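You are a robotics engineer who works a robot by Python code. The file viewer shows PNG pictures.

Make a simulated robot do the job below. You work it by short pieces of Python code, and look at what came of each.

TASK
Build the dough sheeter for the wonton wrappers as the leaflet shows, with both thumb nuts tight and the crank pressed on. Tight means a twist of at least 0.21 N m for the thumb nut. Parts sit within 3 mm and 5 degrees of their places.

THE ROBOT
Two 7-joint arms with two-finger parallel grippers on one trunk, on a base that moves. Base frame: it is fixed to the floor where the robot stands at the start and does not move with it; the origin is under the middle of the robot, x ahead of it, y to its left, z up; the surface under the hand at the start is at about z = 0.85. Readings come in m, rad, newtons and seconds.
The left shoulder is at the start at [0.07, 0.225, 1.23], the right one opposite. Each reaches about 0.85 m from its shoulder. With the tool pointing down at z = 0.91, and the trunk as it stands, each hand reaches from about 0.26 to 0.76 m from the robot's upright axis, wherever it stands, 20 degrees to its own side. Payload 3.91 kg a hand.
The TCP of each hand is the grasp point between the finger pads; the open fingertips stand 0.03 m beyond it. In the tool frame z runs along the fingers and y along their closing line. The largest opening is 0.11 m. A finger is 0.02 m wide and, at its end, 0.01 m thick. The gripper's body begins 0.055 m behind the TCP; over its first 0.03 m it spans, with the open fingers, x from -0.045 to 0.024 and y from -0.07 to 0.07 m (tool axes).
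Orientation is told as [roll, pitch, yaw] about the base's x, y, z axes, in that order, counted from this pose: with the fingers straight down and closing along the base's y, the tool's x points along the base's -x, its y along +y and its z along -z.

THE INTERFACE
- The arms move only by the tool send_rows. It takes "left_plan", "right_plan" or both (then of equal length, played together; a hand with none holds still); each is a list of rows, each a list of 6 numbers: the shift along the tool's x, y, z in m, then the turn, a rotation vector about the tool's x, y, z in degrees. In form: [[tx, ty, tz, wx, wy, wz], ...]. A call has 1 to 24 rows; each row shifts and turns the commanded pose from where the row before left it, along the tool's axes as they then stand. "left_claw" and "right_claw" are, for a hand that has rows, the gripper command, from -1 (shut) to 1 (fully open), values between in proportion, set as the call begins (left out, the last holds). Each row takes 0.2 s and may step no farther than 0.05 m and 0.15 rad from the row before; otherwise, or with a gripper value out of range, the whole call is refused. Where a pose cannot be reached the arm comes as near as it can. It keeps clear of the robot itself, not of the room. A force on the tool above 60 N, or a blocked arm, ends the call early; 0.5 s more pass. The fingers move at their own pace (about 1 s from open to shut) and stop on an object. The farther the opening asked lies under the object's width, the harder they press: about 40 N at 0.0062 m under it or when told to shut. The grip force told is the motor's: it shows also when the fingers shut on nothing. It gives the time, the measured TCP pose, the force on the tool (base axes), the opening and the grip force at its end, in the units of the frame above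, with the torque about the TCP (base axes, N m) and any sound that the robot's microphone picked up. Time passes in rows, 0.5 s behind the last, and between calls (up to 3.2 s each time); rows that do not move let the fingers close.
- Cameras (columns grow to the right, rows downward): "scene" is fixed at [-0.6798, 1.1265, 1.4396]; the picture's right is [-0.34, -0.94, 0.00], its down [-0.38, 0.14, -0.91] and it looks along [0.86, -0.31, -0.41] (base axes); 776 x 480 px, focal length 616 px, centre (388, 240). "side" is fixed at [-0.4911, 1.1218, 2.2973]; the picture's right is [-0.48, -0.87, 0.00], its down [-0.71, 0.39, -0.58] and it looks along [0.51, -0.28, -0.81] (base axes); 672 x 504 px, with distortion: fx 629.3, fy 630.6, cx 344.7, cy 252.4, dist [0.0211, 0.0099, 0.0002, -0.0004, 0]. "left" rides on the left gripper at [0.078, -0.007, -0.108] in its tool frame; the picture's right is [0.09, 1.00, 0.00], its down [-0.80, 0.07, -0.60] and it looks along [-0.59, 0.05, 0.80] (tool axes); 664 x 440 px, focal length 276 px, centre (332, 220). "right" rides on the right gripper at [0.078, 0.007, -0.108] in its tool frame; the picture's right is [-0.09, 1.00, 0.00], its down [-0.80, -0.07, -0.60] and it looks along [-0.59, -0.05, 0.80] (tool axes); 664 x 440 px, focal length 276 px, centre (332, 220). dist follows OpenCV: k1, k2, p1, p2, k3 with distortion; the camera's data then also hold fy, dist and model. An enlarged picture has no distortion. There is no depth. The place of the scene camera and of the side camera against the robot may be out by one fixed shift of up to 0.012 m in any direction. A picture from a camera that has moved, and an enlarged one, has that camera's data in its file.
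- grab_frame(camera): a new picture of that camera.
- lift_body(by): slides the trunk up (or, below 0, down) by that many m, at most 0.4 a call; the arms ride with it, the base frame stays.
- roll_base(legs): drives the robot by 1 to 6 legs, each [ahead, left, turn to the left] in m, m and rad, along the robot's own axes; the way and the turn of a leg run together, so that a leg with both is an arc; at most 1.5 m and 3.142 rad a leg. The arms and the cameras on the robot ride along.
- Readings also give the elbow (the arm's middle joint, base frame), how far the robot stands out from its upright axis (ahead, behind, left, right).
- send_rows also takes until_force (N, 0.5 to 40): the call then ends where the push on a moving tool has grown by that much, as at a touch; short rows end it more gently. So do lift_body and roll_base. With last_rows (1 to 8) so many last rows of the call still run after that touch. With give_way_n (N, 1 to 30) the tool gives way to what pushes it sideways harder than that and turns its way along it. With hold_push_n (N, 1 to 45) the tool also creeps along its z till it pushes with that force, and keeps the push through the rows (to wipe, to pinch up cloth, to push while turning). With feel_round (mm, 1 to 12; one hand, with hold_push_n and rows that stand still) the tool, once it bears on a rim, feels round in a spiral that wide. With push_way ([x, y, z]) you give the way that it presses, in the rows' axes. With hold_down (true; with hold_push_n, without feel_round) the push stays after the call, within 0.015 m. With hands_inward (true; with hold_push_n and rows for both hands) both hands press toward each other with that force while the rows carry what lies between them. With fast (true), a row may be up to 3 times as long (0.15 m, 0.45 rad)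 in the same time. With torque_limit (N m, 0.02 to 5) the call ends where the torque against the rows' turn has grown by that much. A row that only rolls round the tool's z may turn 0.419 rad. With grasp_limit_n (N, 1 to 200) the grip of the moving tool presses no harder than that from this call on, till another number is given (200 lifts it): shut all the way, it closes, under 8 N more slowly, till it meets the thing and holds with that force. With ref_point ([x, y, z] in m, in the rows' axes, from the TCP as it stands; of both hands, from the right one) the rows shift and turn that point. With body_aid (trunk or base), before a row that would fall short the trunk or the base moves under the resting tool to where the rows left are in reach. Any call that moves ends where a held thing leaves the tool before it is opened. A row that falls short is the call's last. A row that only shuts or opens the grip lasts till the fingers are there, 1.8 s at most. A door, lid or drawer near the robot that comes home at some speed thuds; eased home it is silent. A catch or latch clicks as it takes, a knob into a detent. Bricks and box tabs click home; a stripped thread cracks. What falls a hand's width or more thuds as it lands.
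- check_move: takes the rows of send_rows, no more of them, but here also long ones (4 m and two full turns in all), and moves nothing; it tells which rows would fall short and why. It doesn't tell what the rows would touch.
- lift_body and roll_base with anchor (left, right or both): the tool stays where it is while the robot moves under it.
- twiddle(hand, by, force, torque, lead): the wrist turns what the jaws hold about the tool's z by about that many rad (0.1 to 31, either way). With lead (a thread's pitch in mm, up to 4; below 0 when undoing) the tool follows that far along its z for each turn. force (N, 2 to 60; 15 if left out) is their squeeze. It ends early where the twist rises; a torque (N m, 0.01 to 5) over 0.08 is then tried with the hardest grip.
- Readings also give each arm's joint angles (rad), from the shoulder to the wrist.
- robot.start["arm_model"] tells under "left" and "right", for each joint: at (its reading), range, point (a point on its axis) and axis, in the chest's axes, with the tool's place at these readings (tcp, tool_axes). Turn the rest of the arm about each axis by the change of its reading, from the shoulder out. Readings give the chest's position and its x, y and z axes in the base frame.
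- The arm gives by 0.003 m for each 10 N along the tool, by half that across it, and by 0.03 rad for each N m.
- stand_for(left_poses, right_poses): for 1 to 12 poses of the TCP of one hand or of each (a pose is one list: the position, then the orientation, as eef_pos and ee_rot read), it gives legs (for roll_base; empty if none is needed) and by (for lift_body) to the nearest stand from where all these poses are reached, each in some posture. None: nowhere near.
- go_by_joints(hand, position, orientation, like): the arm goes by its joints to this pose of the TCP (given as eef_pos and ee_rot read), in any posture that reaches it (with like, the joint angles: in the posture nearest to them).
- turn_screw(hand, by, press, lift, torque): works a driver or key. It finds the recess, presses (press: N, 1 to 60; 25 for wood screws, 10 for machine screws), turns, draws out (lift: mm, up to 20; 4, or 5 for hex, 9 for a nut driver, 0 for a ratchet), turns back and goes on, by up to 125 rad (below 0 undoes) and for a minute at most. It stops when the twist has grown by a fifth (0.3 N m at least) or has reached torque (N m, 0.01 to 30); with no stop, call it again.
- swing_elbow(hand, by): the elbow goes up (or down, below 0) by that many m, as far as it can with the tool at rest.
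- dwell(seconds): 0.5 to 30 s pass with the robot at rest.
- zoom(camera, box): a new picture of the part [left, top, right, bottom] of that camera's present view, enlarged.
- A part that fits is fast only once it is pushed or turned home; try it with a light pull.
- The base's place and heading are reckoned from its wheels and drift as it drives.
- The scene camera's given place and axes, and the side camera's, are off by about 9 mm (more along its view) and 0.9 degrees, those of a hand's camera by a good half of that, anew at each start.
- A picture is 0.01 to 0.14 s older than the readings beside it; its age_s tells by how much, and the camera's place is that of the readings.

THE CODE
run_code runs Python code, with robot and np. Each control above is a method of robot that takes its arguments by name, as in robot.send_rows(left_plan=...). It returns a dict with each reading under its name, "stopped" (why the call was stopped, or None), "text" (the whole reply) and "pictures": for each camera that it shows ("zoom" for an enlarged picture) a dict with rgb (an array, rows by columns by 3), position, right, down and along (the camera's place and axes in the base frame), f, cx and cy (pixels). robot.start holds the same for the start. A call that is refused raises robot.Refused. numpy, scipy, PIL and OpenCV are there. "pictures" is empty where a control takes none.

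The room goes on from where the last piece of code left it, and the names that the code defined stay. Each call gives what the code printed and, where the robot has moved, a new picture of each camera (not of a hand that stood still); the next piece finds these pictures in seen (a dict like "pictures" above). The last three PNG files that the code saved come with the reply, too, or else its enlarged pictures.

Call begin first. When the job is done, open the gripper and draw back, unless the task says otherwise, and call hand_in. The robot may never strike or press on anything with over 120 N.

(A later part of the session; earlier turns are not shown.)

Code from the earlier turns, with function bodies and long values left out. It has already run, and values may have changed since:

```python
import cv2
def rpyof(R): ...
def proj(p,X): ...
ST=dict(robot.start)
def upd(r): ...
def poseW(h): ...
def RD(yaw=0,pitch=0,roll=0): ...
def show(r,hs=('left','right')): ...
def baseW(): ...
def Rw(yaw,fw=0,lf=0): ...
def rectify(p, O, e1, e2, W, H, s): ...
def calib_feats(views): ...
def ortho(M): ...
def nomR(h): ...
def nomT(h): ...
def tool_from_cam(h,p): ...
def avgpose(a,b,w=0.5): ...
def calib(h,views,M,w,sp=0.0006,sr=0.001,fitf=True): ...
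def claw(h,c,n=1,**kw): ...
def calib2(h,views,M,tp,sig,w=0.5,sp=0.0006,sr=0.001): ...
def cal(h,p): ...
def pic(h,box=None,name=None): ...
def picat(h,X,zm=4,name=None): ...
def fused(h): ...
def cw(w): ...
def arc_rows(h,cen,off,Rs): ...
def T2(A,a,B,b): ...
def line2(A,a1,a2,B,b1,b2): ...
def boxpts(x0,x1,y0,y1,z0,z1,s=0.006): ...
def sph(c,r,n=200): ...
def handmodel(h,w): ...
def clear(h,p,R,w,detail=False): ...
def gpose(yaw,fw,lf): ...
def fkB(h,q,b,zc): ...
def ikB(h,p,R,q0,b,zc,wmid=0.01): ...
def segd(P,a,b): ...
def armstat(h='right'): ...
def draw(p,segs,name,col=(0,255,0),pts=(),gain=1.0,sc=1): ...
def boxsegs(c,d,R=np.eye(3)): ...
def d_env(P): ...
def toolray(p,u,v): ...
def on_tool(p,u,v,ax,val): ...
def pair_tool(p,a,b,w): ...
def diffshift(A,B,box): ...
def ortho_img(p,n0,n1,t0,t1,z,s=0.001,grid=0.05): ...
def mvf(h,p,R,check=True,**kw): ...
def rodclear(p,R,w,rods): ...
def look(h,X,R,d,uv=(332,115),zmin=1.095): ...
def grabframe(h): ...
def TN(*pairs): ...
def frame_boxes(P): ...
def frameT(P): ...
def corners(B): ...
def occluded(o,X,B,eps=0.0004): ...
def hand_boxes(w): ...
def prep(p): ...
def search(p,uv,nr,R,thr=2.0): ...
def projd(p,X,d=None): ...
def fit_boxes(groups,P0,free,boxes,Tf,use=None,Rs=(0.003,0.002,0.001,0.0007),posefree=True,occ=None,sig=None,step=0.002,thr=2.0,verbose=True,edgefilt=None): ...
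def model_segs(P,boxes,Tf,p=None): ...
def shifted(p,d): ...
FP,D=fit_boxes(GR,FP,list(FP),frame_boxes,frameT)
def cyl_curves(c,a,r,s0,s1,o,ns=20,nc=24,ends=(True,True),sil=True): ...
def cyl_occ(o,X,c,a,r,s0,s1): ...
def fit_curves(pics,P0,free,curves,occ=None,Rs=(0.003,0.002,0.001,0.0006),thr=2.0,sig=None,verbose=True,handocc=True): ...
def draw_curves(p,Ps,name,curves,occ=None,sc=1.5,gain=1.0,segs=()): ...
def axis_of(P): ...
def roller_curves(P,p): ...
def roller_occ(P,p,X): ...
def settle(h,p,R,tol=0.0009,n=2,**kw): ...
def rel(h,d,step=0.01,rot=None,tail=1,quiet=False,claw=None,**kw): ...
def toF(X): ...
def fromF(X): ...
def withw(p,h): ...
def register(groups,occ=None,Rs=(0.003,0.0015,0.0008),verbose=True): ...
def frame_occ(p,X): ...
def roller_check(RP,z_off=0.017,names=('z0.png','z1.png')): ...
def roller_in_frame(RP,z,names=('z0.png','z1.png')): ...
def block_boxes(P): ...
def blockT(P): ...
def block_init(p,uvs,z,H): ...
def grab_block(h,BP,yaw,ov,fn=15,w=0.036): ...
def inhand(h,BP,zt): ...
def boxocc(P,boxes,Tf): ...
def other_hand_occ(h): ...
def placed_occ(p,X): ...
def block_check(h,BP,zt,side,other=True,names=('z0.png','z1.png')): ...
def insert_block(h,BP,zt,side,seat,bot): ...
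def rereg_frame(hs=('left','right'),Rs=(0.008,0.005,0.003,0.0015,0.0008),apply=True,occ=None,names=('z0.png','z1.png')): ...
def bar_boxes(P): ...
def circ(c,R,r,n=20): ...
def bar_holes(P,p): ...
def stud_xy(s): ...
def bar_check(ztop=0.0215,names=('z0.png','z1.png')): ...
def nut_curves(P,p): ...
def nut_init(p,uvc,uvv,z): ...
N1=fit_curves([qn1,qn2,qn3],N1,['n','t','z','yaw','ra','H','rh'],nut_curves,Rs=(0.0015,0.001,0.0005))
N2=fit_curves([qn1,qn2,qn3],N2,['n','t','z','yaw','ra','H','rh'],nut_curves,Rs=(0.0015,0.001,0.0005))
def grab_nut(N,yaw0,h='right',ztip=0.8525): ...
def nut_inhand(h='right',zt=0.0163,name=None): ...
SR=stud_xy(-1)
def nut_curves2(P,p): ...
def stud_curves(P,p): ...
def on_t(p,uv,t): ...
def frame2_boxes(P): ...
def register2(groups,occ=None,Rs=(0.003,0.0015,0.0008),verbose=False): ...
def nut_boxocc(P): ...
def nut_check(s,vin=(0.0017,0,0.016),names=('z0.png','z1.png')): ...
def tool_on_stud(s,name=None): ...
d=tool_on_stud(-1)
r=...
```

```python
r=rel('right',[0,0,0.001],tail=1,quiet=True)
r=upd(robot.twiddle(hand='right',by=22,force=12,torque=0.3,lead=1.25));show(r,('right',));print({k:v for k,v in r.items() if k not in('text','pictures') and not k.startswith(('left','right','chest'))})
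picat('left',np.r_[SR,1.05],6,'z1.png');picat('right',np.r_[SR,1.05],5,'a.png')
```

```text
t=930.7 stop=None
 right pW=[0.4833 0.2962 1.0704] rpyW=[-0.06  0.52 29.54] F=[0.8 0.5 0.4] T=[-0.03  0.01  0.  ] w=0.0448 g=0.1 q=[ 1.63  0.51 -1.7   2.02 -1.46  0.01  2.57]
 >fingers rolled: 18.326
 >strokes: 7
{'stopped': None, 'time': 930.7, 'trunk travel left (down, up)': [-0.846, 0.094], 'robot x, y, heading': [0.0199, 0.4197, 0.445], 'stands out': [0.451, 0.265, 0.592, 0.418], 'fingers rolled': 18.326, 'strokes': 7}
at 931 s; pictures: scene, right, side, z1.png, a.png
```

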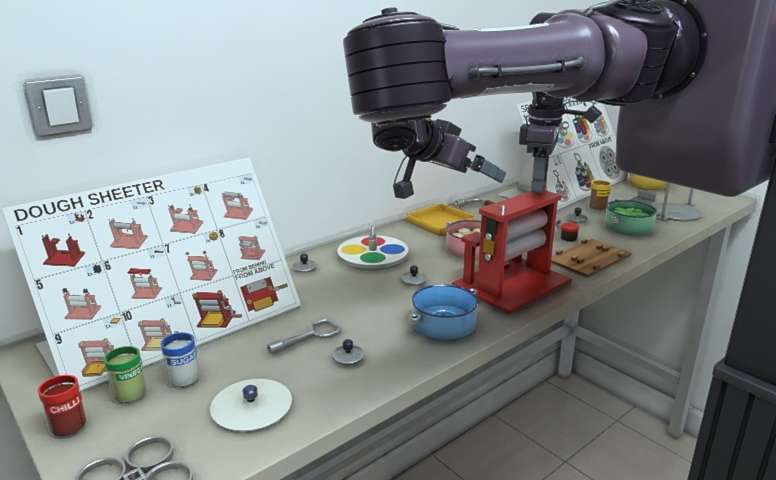

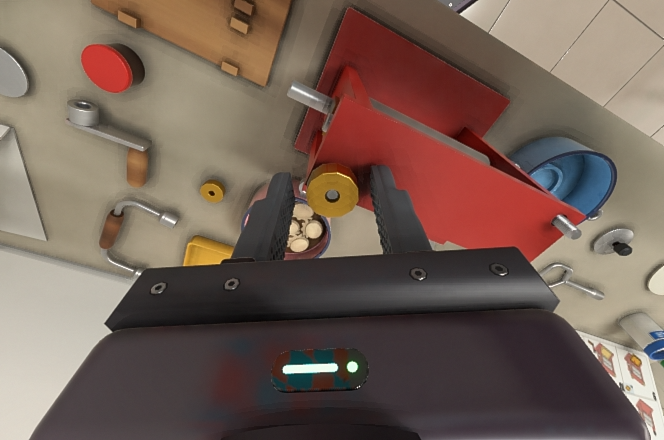

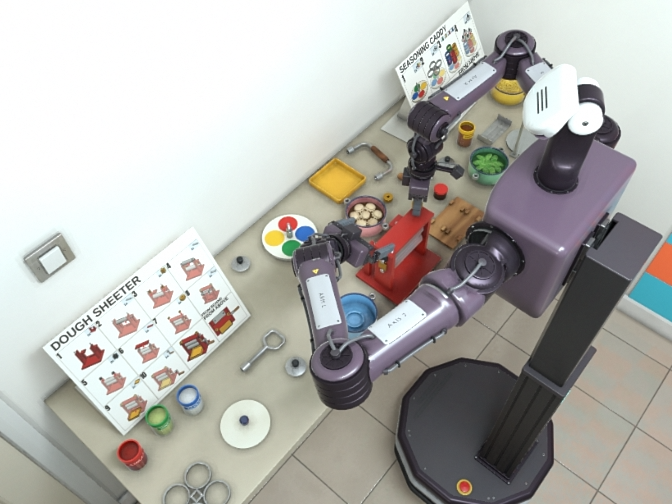

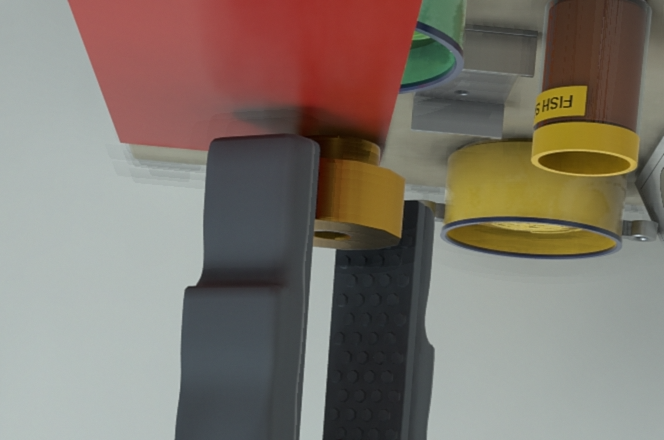

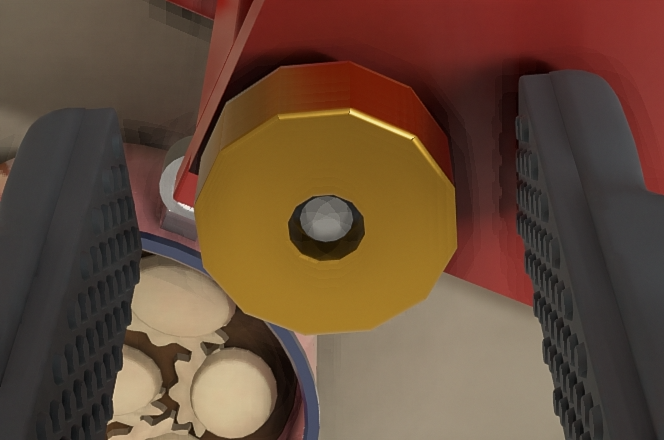

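```python
print(r['text'][-300:])
d=tool_on_stud(-1)
r=upd(robot.twiddle(hand='right',by=10,force=12,torque=0.3,lead=1.25));show(r,('right',));print(r['text'][-400:])
picat('left',np.r_[SR,1.05],6,'z1.png');picat('right',np.r_[SR,1.05],5,'a.png')
```

```text
58]
trunk travel left (down, up): [-0.846, 0.094]
robot x, y, heading: [0.0199, 0.4197, 0.445]
stands out: [0.451, 0.265, 0.592, 0.418]
chest position: [0.0201, 0.4218, 1.353]
chest axes: [[0.9037, 0.4281, -0.0035], [-0.4281, 0.9037, -0.0011], [0.0027, 0.0025, 1.0]]
fingers rolled: 18.326
strokes: 7
TCP-stud [-0.0007  0.0005  0.0188]
t=974.4 stop=the twist at the wrist rose to the torque asked for
 right pW=[0.4835 0.2977 1.0702] rpyW=[   0.06   -1.09 -177.59] F=[0.4 0.  0.3] T=[-0.01  0.02 -0.02] w=0.0451 g=0.1 q=[ 1.64  0.51 -1.7   2.01 -1.46  0.03 -0.11]
 >fingers rolled: 3.491
 >strokes: 5
 >stopped: the twist at the wrist rose to the torque asked for
-0.113]
right_elbow: [0.4765, 0.2433, 1.3685]
trunk travel left (down, up): [-0.849, 0.091]
robot x, y, heading: [0.0199, 0.4197, 0.445]
stands out: [0.49, 0.265, 0.592, 0.417]
chest position: [0.0202, 0.422, 1.353]
chest axes: [[0.9037, 0.4281, -0.0036], [-0.4281, 0.9037, -0.0012], [0.0028, 0.0026, 1.0]]
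fingers rolled: 3.491
strokes: 5
stopped: the twist at the wrist rose to the torque asked for
at 974 s; pictures: scene, right, side, z1.png, a.png
```

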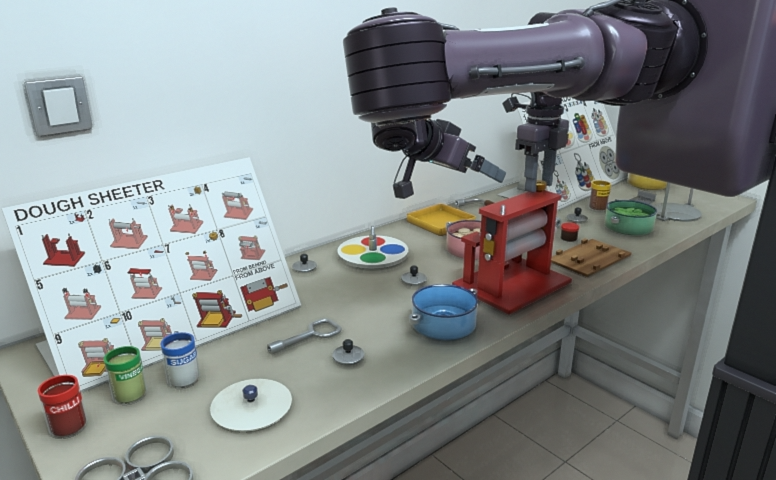

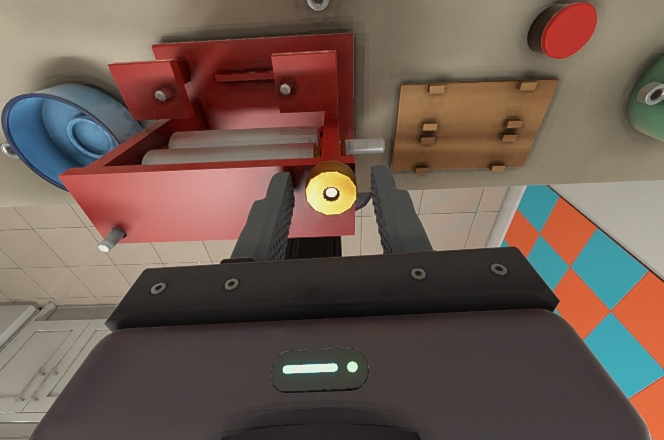

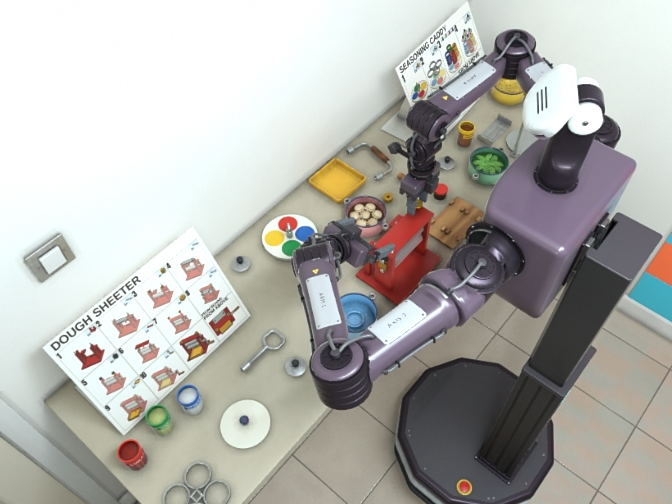

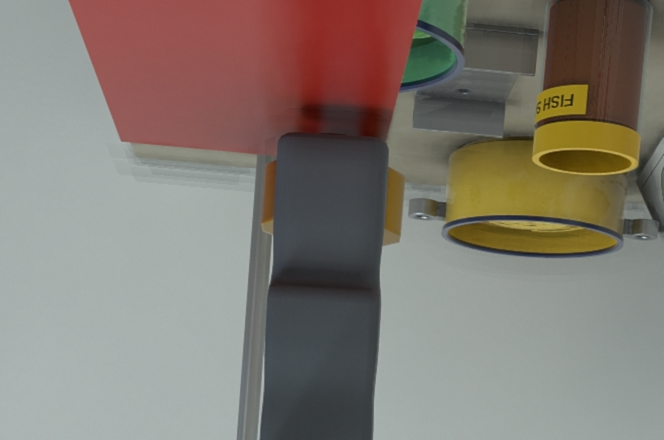

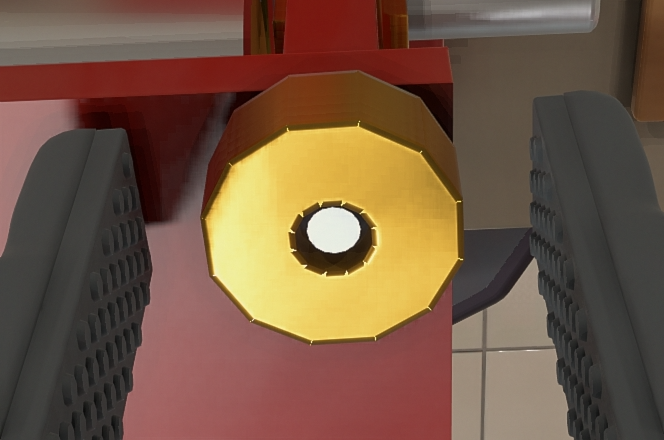

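```python
def nut_yaw(s,z=1.0532,name=None):
    S=np.r_[stud_xy(s),z];q=withw(picat('right',S,5),'right')
    best=None
    for y0 in np.radians([-12,-6,0,6,12])+rpyof(q['tR'])[2]:
        P=dict(N1,n=S[0],t=S[1],z=z,yaw=y0,rx=0.,ry=0.)
        P=fit_curves([q],P,['n','t','yaw'],nut_curves,Rs=(0.0015,0.001,0.0005),verbose=False)
        X,T,V=nut_curves(P,q);uv=proj(q,X[V]).round().astype(int);g=cv2.GaussianBlur(cv2.cvtColor(q['rgb'],cv2.COLOR_RGB2GRAY).astype(float),(0,0),1.2)
        G=np.hypot(cv2.Sobel(g,cv2.CV_64F,1,0),cv2.Sobel(g,cv2.CV_64F,0,1));ok=(uv[:,0]>0)&(uv[:,0]<663)&(uv[:,1]>0)&(uv[:,1]<439)
        sc=np.sqrt(G[uv[ok,1],uv[ok,0]]).mean()
        if best is None or sc>best[0]: best=(sc,P)
    P=best[1]
    if name: draw_curves(q,[P],name,nut_curves,sc=1.2)
    v=q['tR'].T@(np.array([P['n'],P['t'],z])-q['tp']);dy=(np.degrees(P['yaw']-rpyof(q['tR'])[2])+15)%30-15
    print('nut yaw mod30 %.2f'%(np.degrees(P['yaw'])%30),'rel tool %.2f'%dy,'in tool',v)
    return P,v,dy
def Tz(h='right',n=5):
    T=[]
    for i in range(n): r=upd(robot.dwell(seconds=0.5));T.append(r[h+'_wrist_torque'][2])
    return np.mean(T)
P,v,dy=nut_yaw(-1,name='z0.png')
tp,tR=poseW('right');w=tR@[v[0],v[1],0]
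rel('right',[w[0],w[1],0],rot=[0,0,dy],tail=2)
print('free Tz',Tz())
r=claw('right',-1,6,grasp_limit_n=40);show(r,('right',));print('gripped Tz',Tz())
for i in range(8):
    r=upd(robot.send_rows(right_plan=[[0,0,0,0,0,0.4],[0]*6]));t=Tz(n=3);print(i,'yaw %.2f'%np.degrees(rpyof(poseW('right')[1])[2]),'Tz %.3f'%t,r['right_force'])
    if abs(t)>0.24: break
```

```text
nut yaw mod30 2.49 rel tool 0.02 in tool [ 0.0001 -0.0008  0.0178]
t=975.1 stop=None
 right pW=[0.4846 0.2982 1.0718] rpyW=[   0.06   -1.09 -177.53] F=[-0.7  0.1 -0.3] T=[0.01 0.03 0.01] w=0.0451 g=0.1 q=[ 1.68  0.5  -1.74  2.01 -1.43  0.05 -0.1 ]
free Tz -0.005999999999999999
t=979.4 stop=None
 right pW=[0.4847 0.2983 1.0686] rpyW=[   0.23   -0.97 -177.64] F=[ 0.9 -2.6  0. ] T=[-0.15  0.05  0.02] w=0.0283 g=39.5 q=[ 1.67  0.5  -1.74  2.01 -1.43  0.04 -0.1 ]
gripped Tz -0.012
0 yaw -177.64 Tz -0.010 [1.5, -1.9, 1.2]
1 yaw -178.05 Tz 0.083 [5.5, 0.0, 0.6]
2 yaw -178.45 Tz 0.110 [4.1, -0.3, 0.1]
3 yaw -178.73 Tz 0.147 [3.4, -2.2, 0.3]
4 yaw -179.19 Tz 0.120 [5.0, -2.8, -0.2]
5 yaw -179.59 Tz 0.110 [5.1, -3.9, -0.2]
6 yaw -179.99 Tz 0.110 [5.0, -2.4, 0.1]
7 yaw 179.66 Tz 0.130 [5.2, -2.8, 3.0]
at 999 s; pictures: scene, right, side, z0.png
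```

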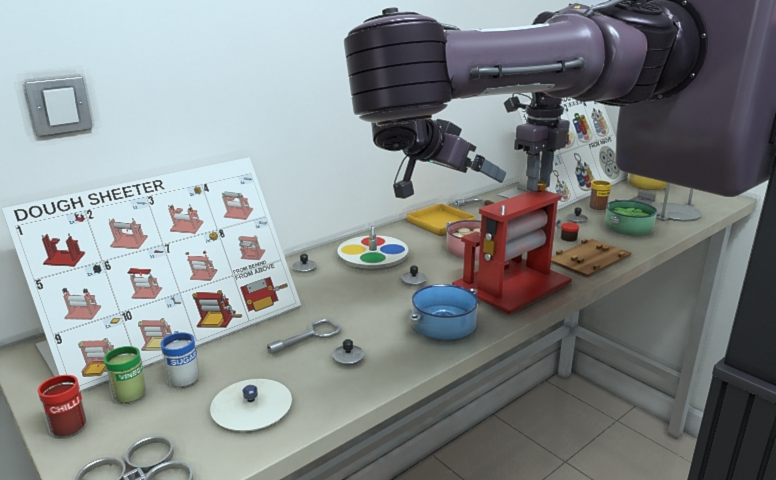

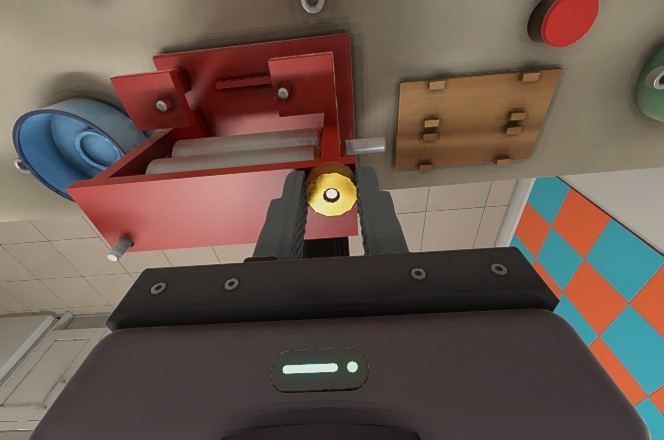

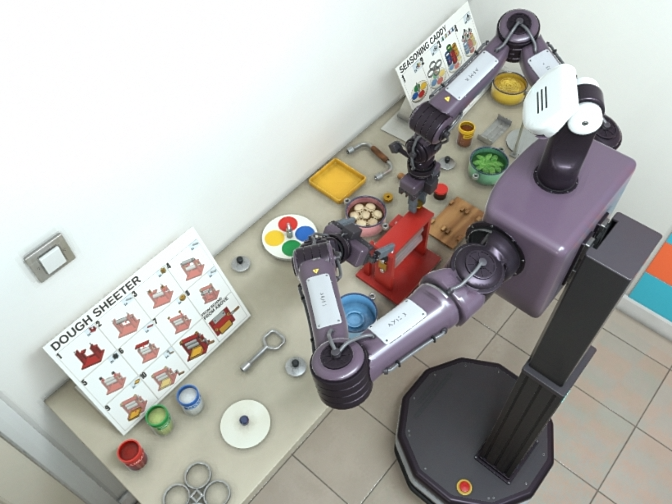

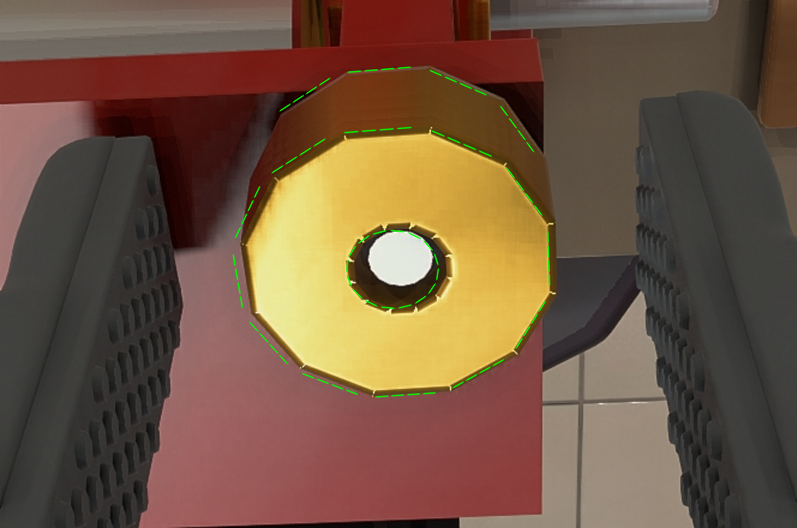

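```python
def nut_verts(name=None):
    q=withw(pic('right',[292,160,372,224],name),'right');return q
q=nut_verts('a.png')
P,v,dy=nut_yaw(-1,name='z0.png')
d=tool_on_stud(-1,'z1.png')
show(ST,('right',))
```

```text
nut yaw mod30 29.69 rel tool 0.01 in tool [-0.0002 -0.0008  0.0169]
TCP-stud [0.0004 0.0005 0.019 ]
t=998.7 stop=None
 right pW=[0.4846 0.2982 1.0685] rpyW=[  0.17  -0.92 179.66] F=[ 2.4 -3.7  2. ] T=[0.02 0.   0.11] w=0.0283 g=40.1 q=[ 1.88  0.45 -1.96  2.04 -1.23  0.14 -0.  ]
at 999 s; pictures: a.png, z0.png, z1.png
```

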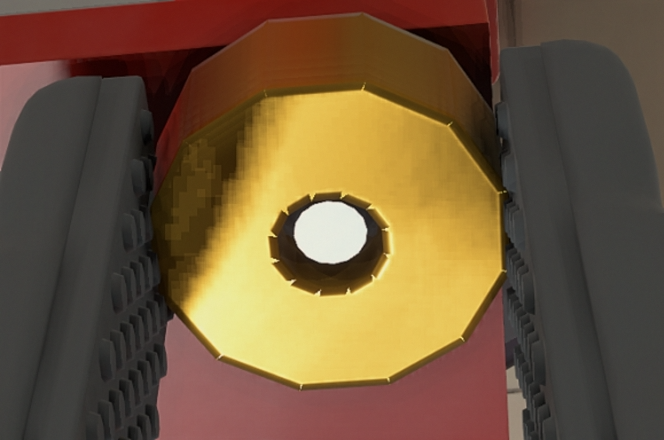

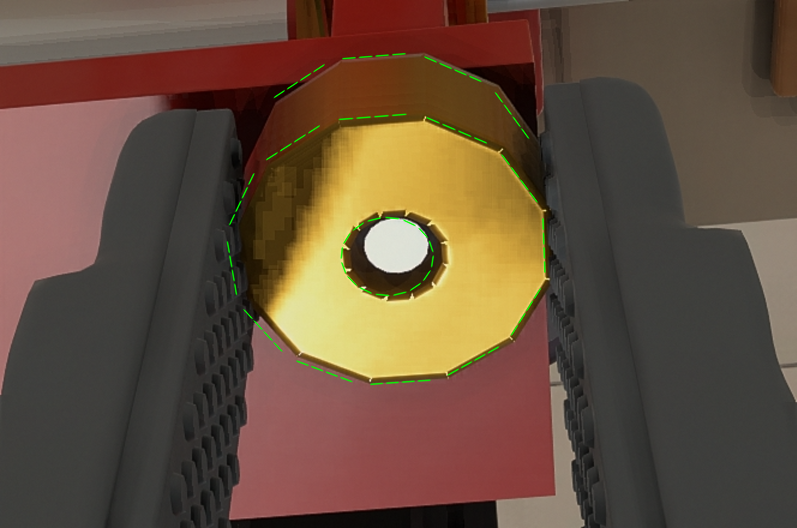

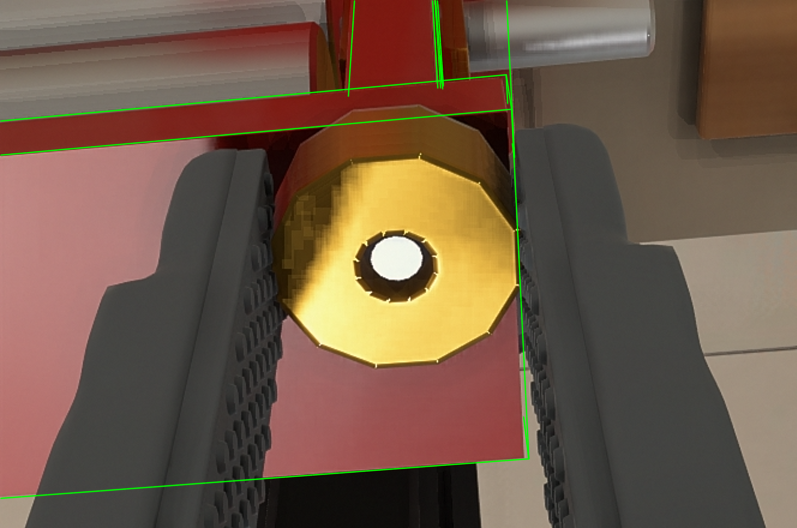

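```python
for i in range(10):
    r=upd(robot.send_rows(right_plan=[[0,0,0,0,0,1.0]]*2+[[0]*6]));t0=r['right_wrist_torque'][2];t=Tz(n=2)
    print(i,'yaw %.2f'%np.degrees(rpyof(poseW('right')[1])[2]),'Tz %.2f %.3f'%(t0,t),r['right_force'],r['right_grip_width'],r['stopped'],[l for l in r['text'].split('\n') if 'sound' in l])
    if abs(t)>0.27: break
q=nut_verts('a.png')
```

```text
0 yaw 177.60 Tz 0.30 0.170 [6.1, -1.9, 1.1] 0.0283 None []
1 yaw 175.54 Tz 0.37 0.195 [5.3, -2.3, 0.7] 0.0284 None []
2 yaw 173.42 Tz 0.31 0.145 [5.3, -0.5, -1.1] 0.028 None []
3 yaw 171.58 Tz 0.23 0.120 [4.6, -0.3, -0.4] 0.0287 None []
4 yaw 169.35 Tz 0.28 0.160 [2.7, -0.3, 0.6] 0.0287 None []
5 yaw 167.34 Tz 0.31 0.155 [2.5, -1.0, 1.1] 0.0287 None []
6 yaw 165.40 Tz 0.32 0.165 [2.8, -1.5, 0.8] 0.0287 None []
7 yaw 163.45 Tz 0.24 0.150 [2.6, -2.8, 0.9] 0.0287 None []
8 yaw 161.44 Tz 0.33 0.240 [5.1, -1.1, 1.4] 0.0287 None []
9 yaw 159.49 Tz 0.36 0.210 [5.1, -1.9, 0.8] 0.0287 None []
at 1016 s; pictures: scene, right, side, a.png
```

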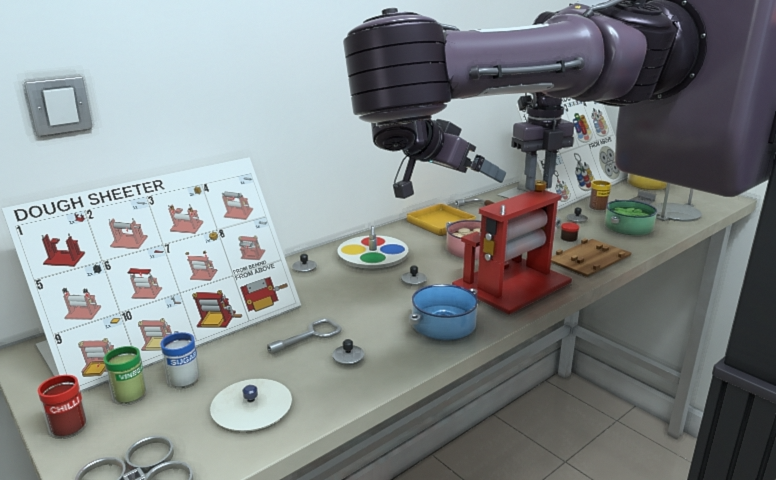

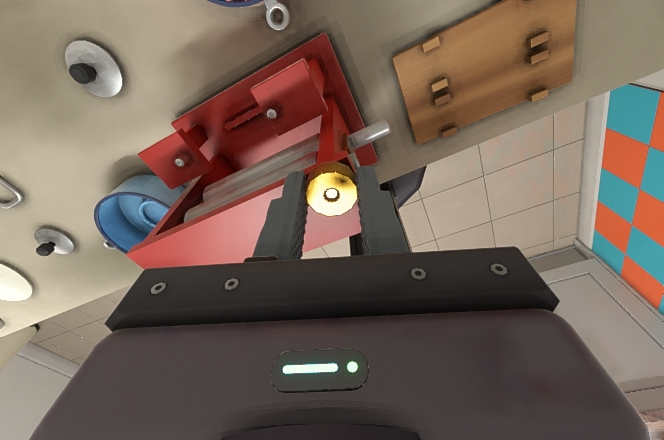

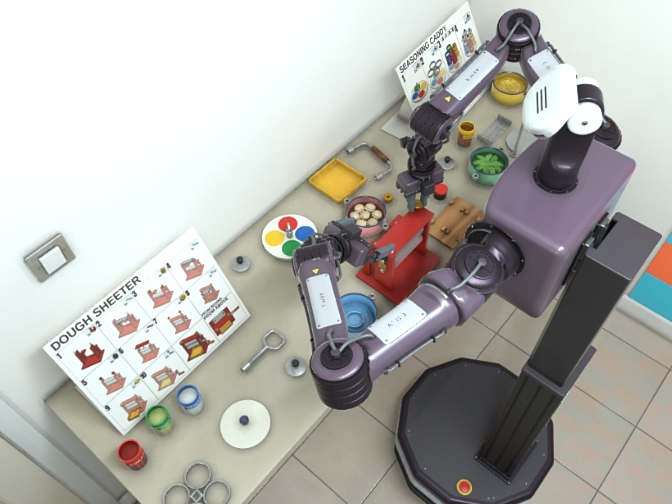

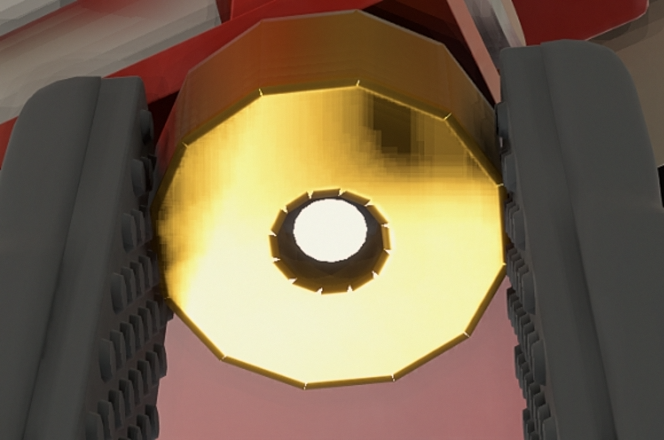

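```python
r=claw('right',cw(0.045),6);show(r,('right',))
r=rel('right',[0,0,0.045],step=0.01,tail=2)
picat('left',np.r_[SR,1.045],6,'z1.png')
```

```text
t=1018.8 stop=None
 right pW=[0.4842 0.2986 1.0685] rpyW=[  0.34  -0.57 159.44] F=[ 0.6 -0.3 -0.3] T=[-0.01  0.02 -0.01] w=0.0451 g=0.1 q=[ 1.88  0.46 -1.96  2.05 -1.23  0.14  0.35]
t=1020.3 stop=None
 right pW=[0.4853 0.2975 1.1152] rpyW=[  0.29  -1.09 159.32] F=[0.6 0.1 0.4] T=[ 0.04 -0.01 -0.01] w=0.0451 g=0.1 q=[ 2.01  0.47 -1.95  2.08 -1.23  0.28  0.37]
at 1020 s; pictures: scene, right, side, z1.png
```

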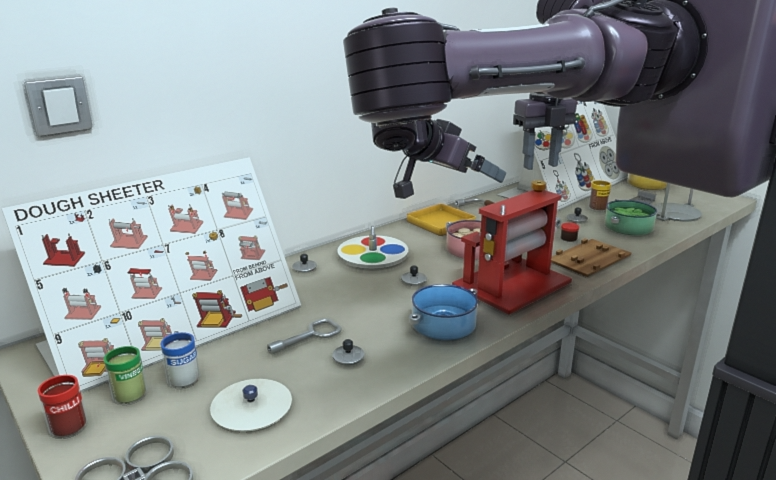

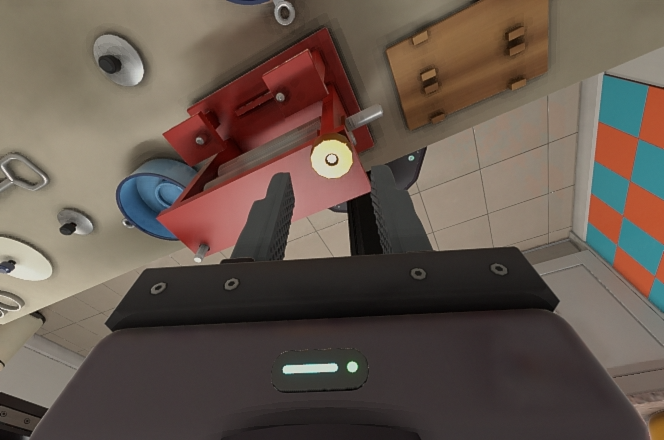

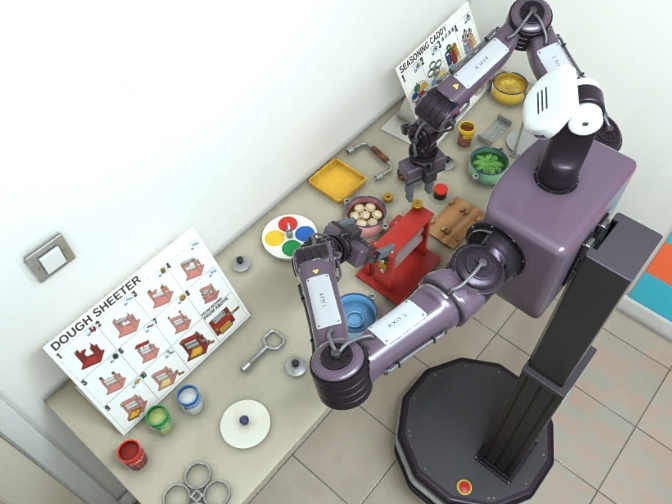

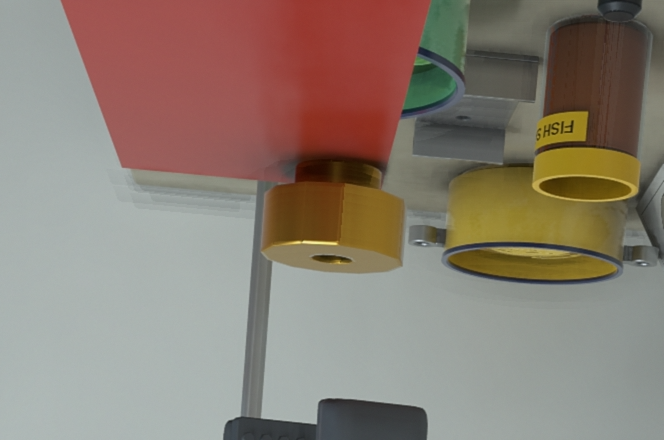

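```python
LOG=[]
def upd(r):
    for k,v in r.items():
        if k not in('pictures',): ST[k]=v
    known=('time','left_','right_','trunk travel','robot x','stands out','chest','stopped','fingers rolled','strokes')
    for l in r['text'].split('\n'):
        if l.strip() and not l.startswith(known) and 'joints allow' not in l: LOG.append((r.get('time'),l));print('  !!',r.get('time'),l)
    return r
SL=stud_xy(1)
print(look('left',[SL[0],SL[1],1.05],Rw(-90,0,-60),0.34,(332,130),zmin=1.09));show(ST,('left',))
mvf('right',[0.60,0.21,1.11],RD(110),quiet=True,tail=0)
N2.update(t=0.198)
P=grab_nut(N2,95)
```

```text
True
t=1022.3 stop=None
 left pW=[0.4416 0.6479 1.1336] rpyW=[  0.06 -59.93 -90.1 ] F=[ 0.4 -0.4 -0.2] T=[-0.01 -0.    0.01] w=0.1095 g=0.1 q=[ 1.77  1.74 -1.94  2.04 -1.03  0.88  0.46]
yaw 84.08123002506292
{'n': 0.6491, 't': 0.1979, 'yaw': -0.1076} n 58 med err mm 0.12
move [-0.0002  0.0001 -0.0228] -0.34436139746689776
t=1030.5 stop=None
 right pW=[0.6479 0.1971 0.8813] rpyW=[ 0.11 -0.23 83.74] F=[-0.1 -0.5 -0.4] T=[0.   0.01 0.04] w=0.0424 g=0.1 q=[ 1.47  0.37 -2.17  1.17 -0.94  0.14  0.99]
{'n': 0.6492, 't': 0.196, 'z': 0.8684, 'yaw': -0.1199} n 69 med err mm 0.04
in tool [ 0.0012 -0.0016  0.0135]
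at 1031 s; pictures: scene, right, left, side, z0.png, z1.png
```

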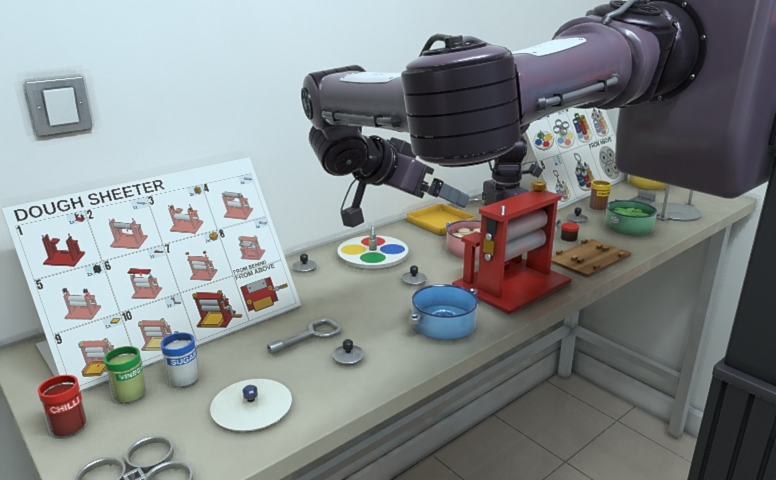

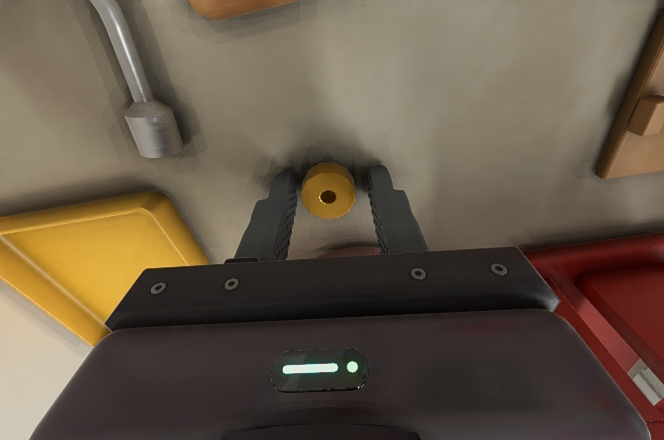

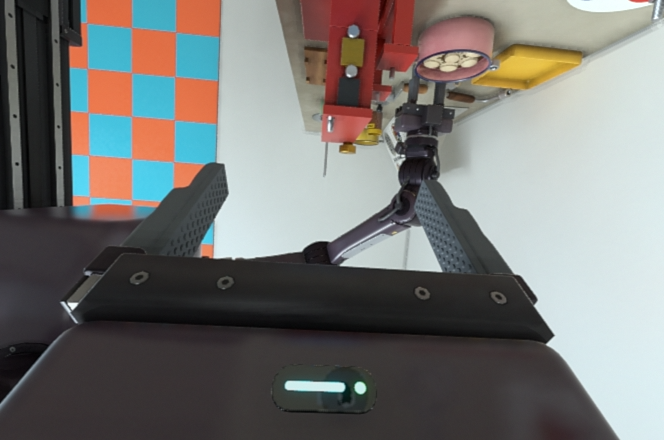

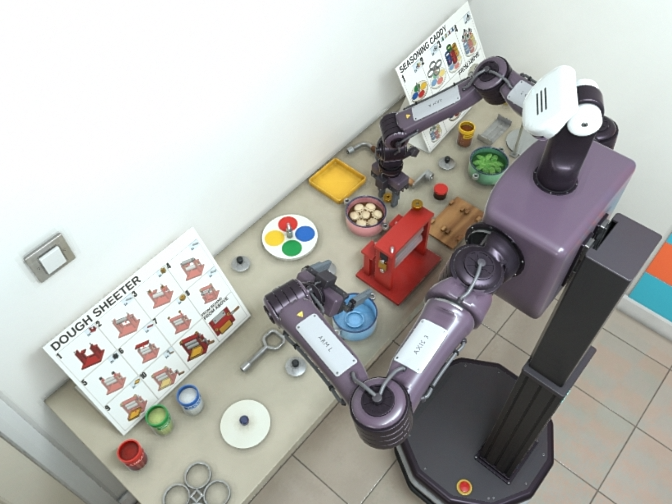

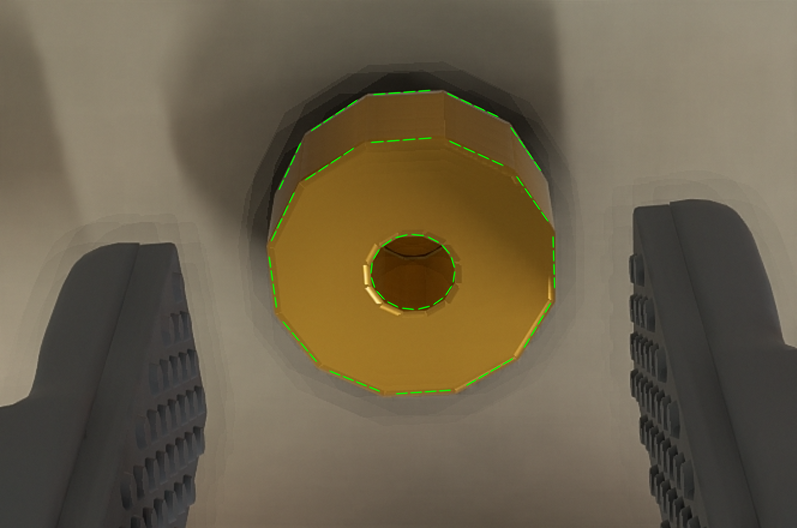

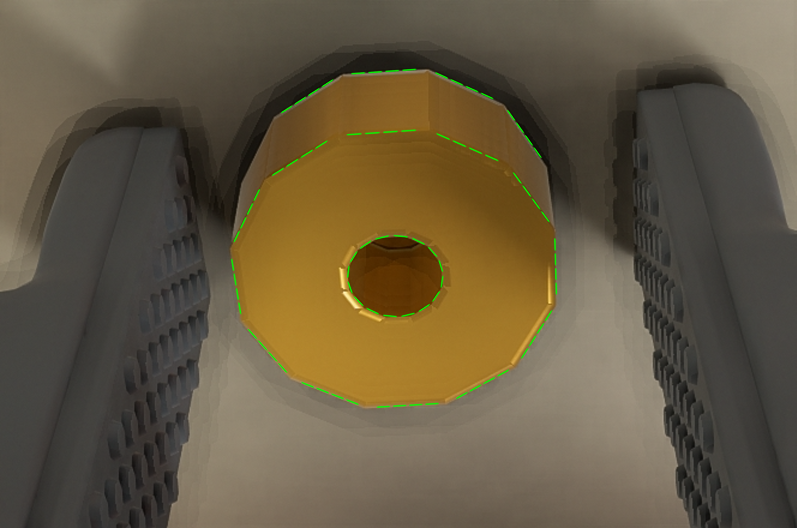

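```python
r=rel('right',[0.0014,0,0.0005],tail=1,quiet=True)
r=claw('right',-1,6,grasp_limit_n=15);show(r,('right',))
r=rel('right',[0,0,0.004],step=0.002,tail=5,quiet=True);nut_inhand(zt=0.015)
r=rel('right',[0,0,0.03],step=0.006,tail=3,quiet=True);nut_inhand(zt=0.015)
r=rel('right',[0,0,0.20],step=0.025,tail=0,quiet=True)
mvf('right',[0.54,0.38,1.115],RD(160),step=0.025,tail=0,quiet=True)
mvf('right',[SL[0],SL[1],1.10],RD(180),step=0.02,tail=4)
P,v=nut_inhand(zt=0.015)
e,er=nut_check(1,vin=(0.0005,0,0.015))
```

```text
t=1033.9 stop=None
 right pW=[0.6501 0.1966 0.8817] rpyW=[ 0.   -0.23 83.62] F=[-0.4  0.2  2.5] T=[0.01 0.02 0.04] w=0.0288 g=12.1 q=[ 1.48  0.36 -2.2   1.17 -0.92  0.16  1.  ]
nut in tool [0.0013 0.0001 0.0136]
nut in tool [0.0013 0.     0.0135]
t=1044.8 stop=None
 right pW=[0.4483 0.4507 1.0975] rpyW=[  0.4    0.23 179.78] F=[ 0.   0.1 -0.1] T=[-0.01 -0.02  0.01] w=0.0288 g=11.9 q=[ 2.03 -0.06 -1.92  1.84 -1.09  0.34  0.33]
  fused [0.4482 0.4508 1.0977] err mm [ 1.   1.2 -2.3] deg [-0.38 -0.2  -0.17]
nut in tool [-0.0001 -0.0001  0.0166]
by right cam [0.0006 0.0021 0.014 ] by left cam dn 0.0016 gap 0.0151
at 1045 s; pictures: scene, right, side, z0.png, z1.png
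```

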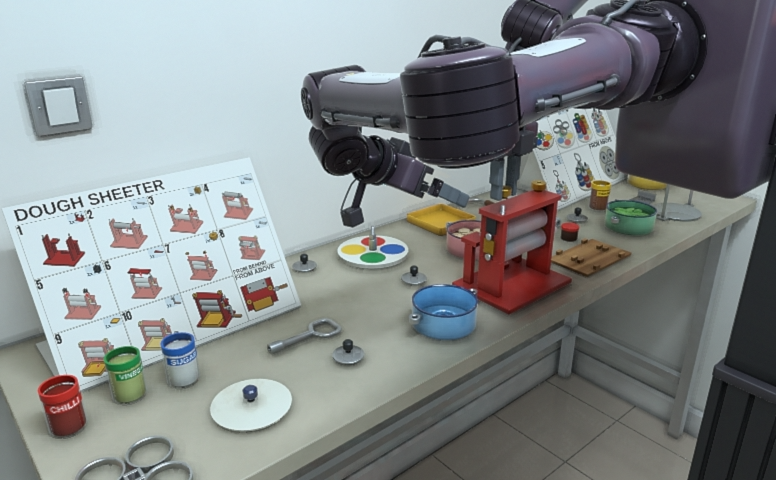

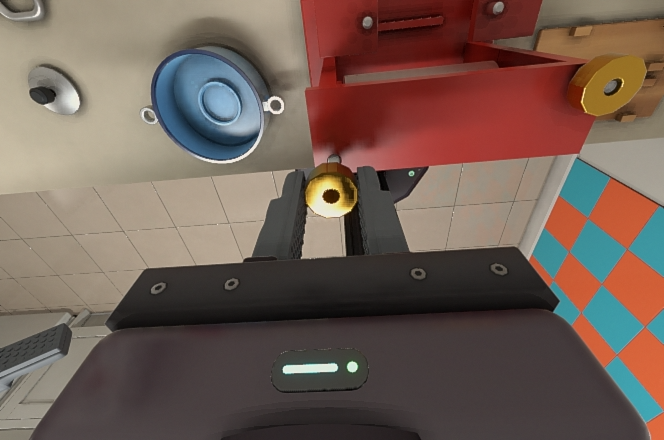

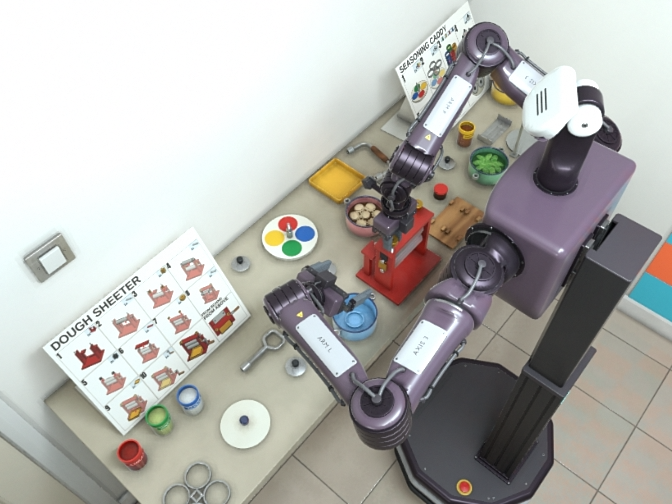

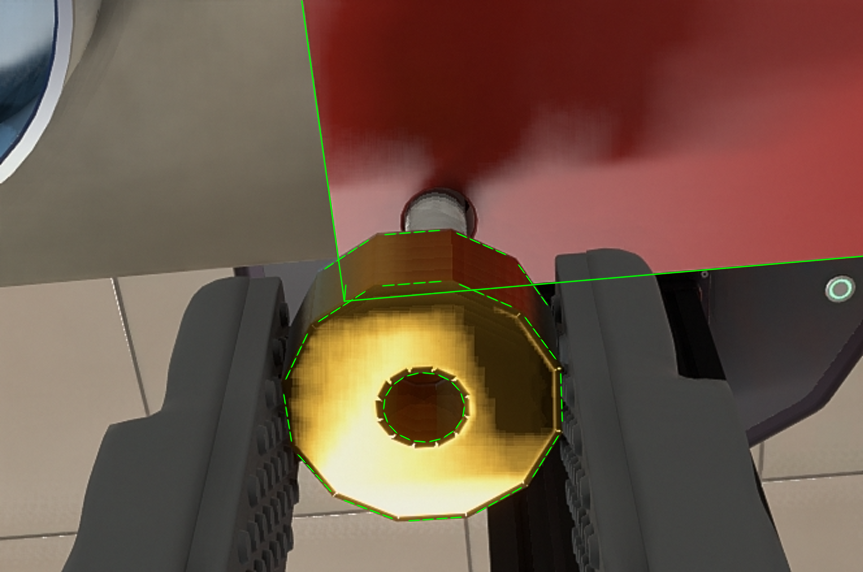

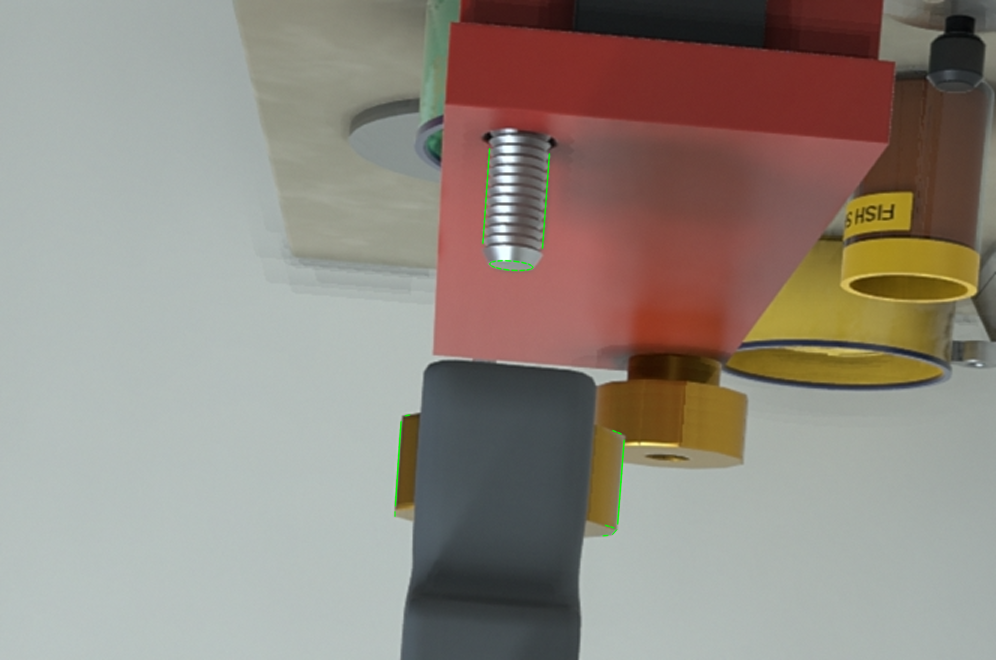

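```python
VIN=(0.0008,0,0.015)
r=rel('right',[-e[0],-e[1],-0.012],step=0.003,tail=3,until_force=3)
for i in range(3):
    e,er=nut_check(1,vin=VIN)
    if np.abs(e[:2]).max()<0.0006: break
    r=rel('right',[-e[0]*0.8,-e[1]*0.8,0],tail=3,quiet=True)
```

```text
t=1046.6 stop=None
 right pW=[0.4462 0.4464 1.085 ] rpyW=[  0.29   0.23 179.78] F=[-0.7 -0.1 -1.5] T=[ 0.    0.   -0.03] w=0.0288 g=11.9 q=[ 2.   -0.06 -1.94  1.84 -1.08  0.31  0.33]
by right cam [ 0.0002 -0.0021  0.0023] by left cam dn 0.0018 gap 0.003
by right cam [-0.0015  0.0003  0.0028] by left cam dn 0.0001 gap 0.0032
at 1048 s; pictures: scene, right, side, z0.png, z1.png
```

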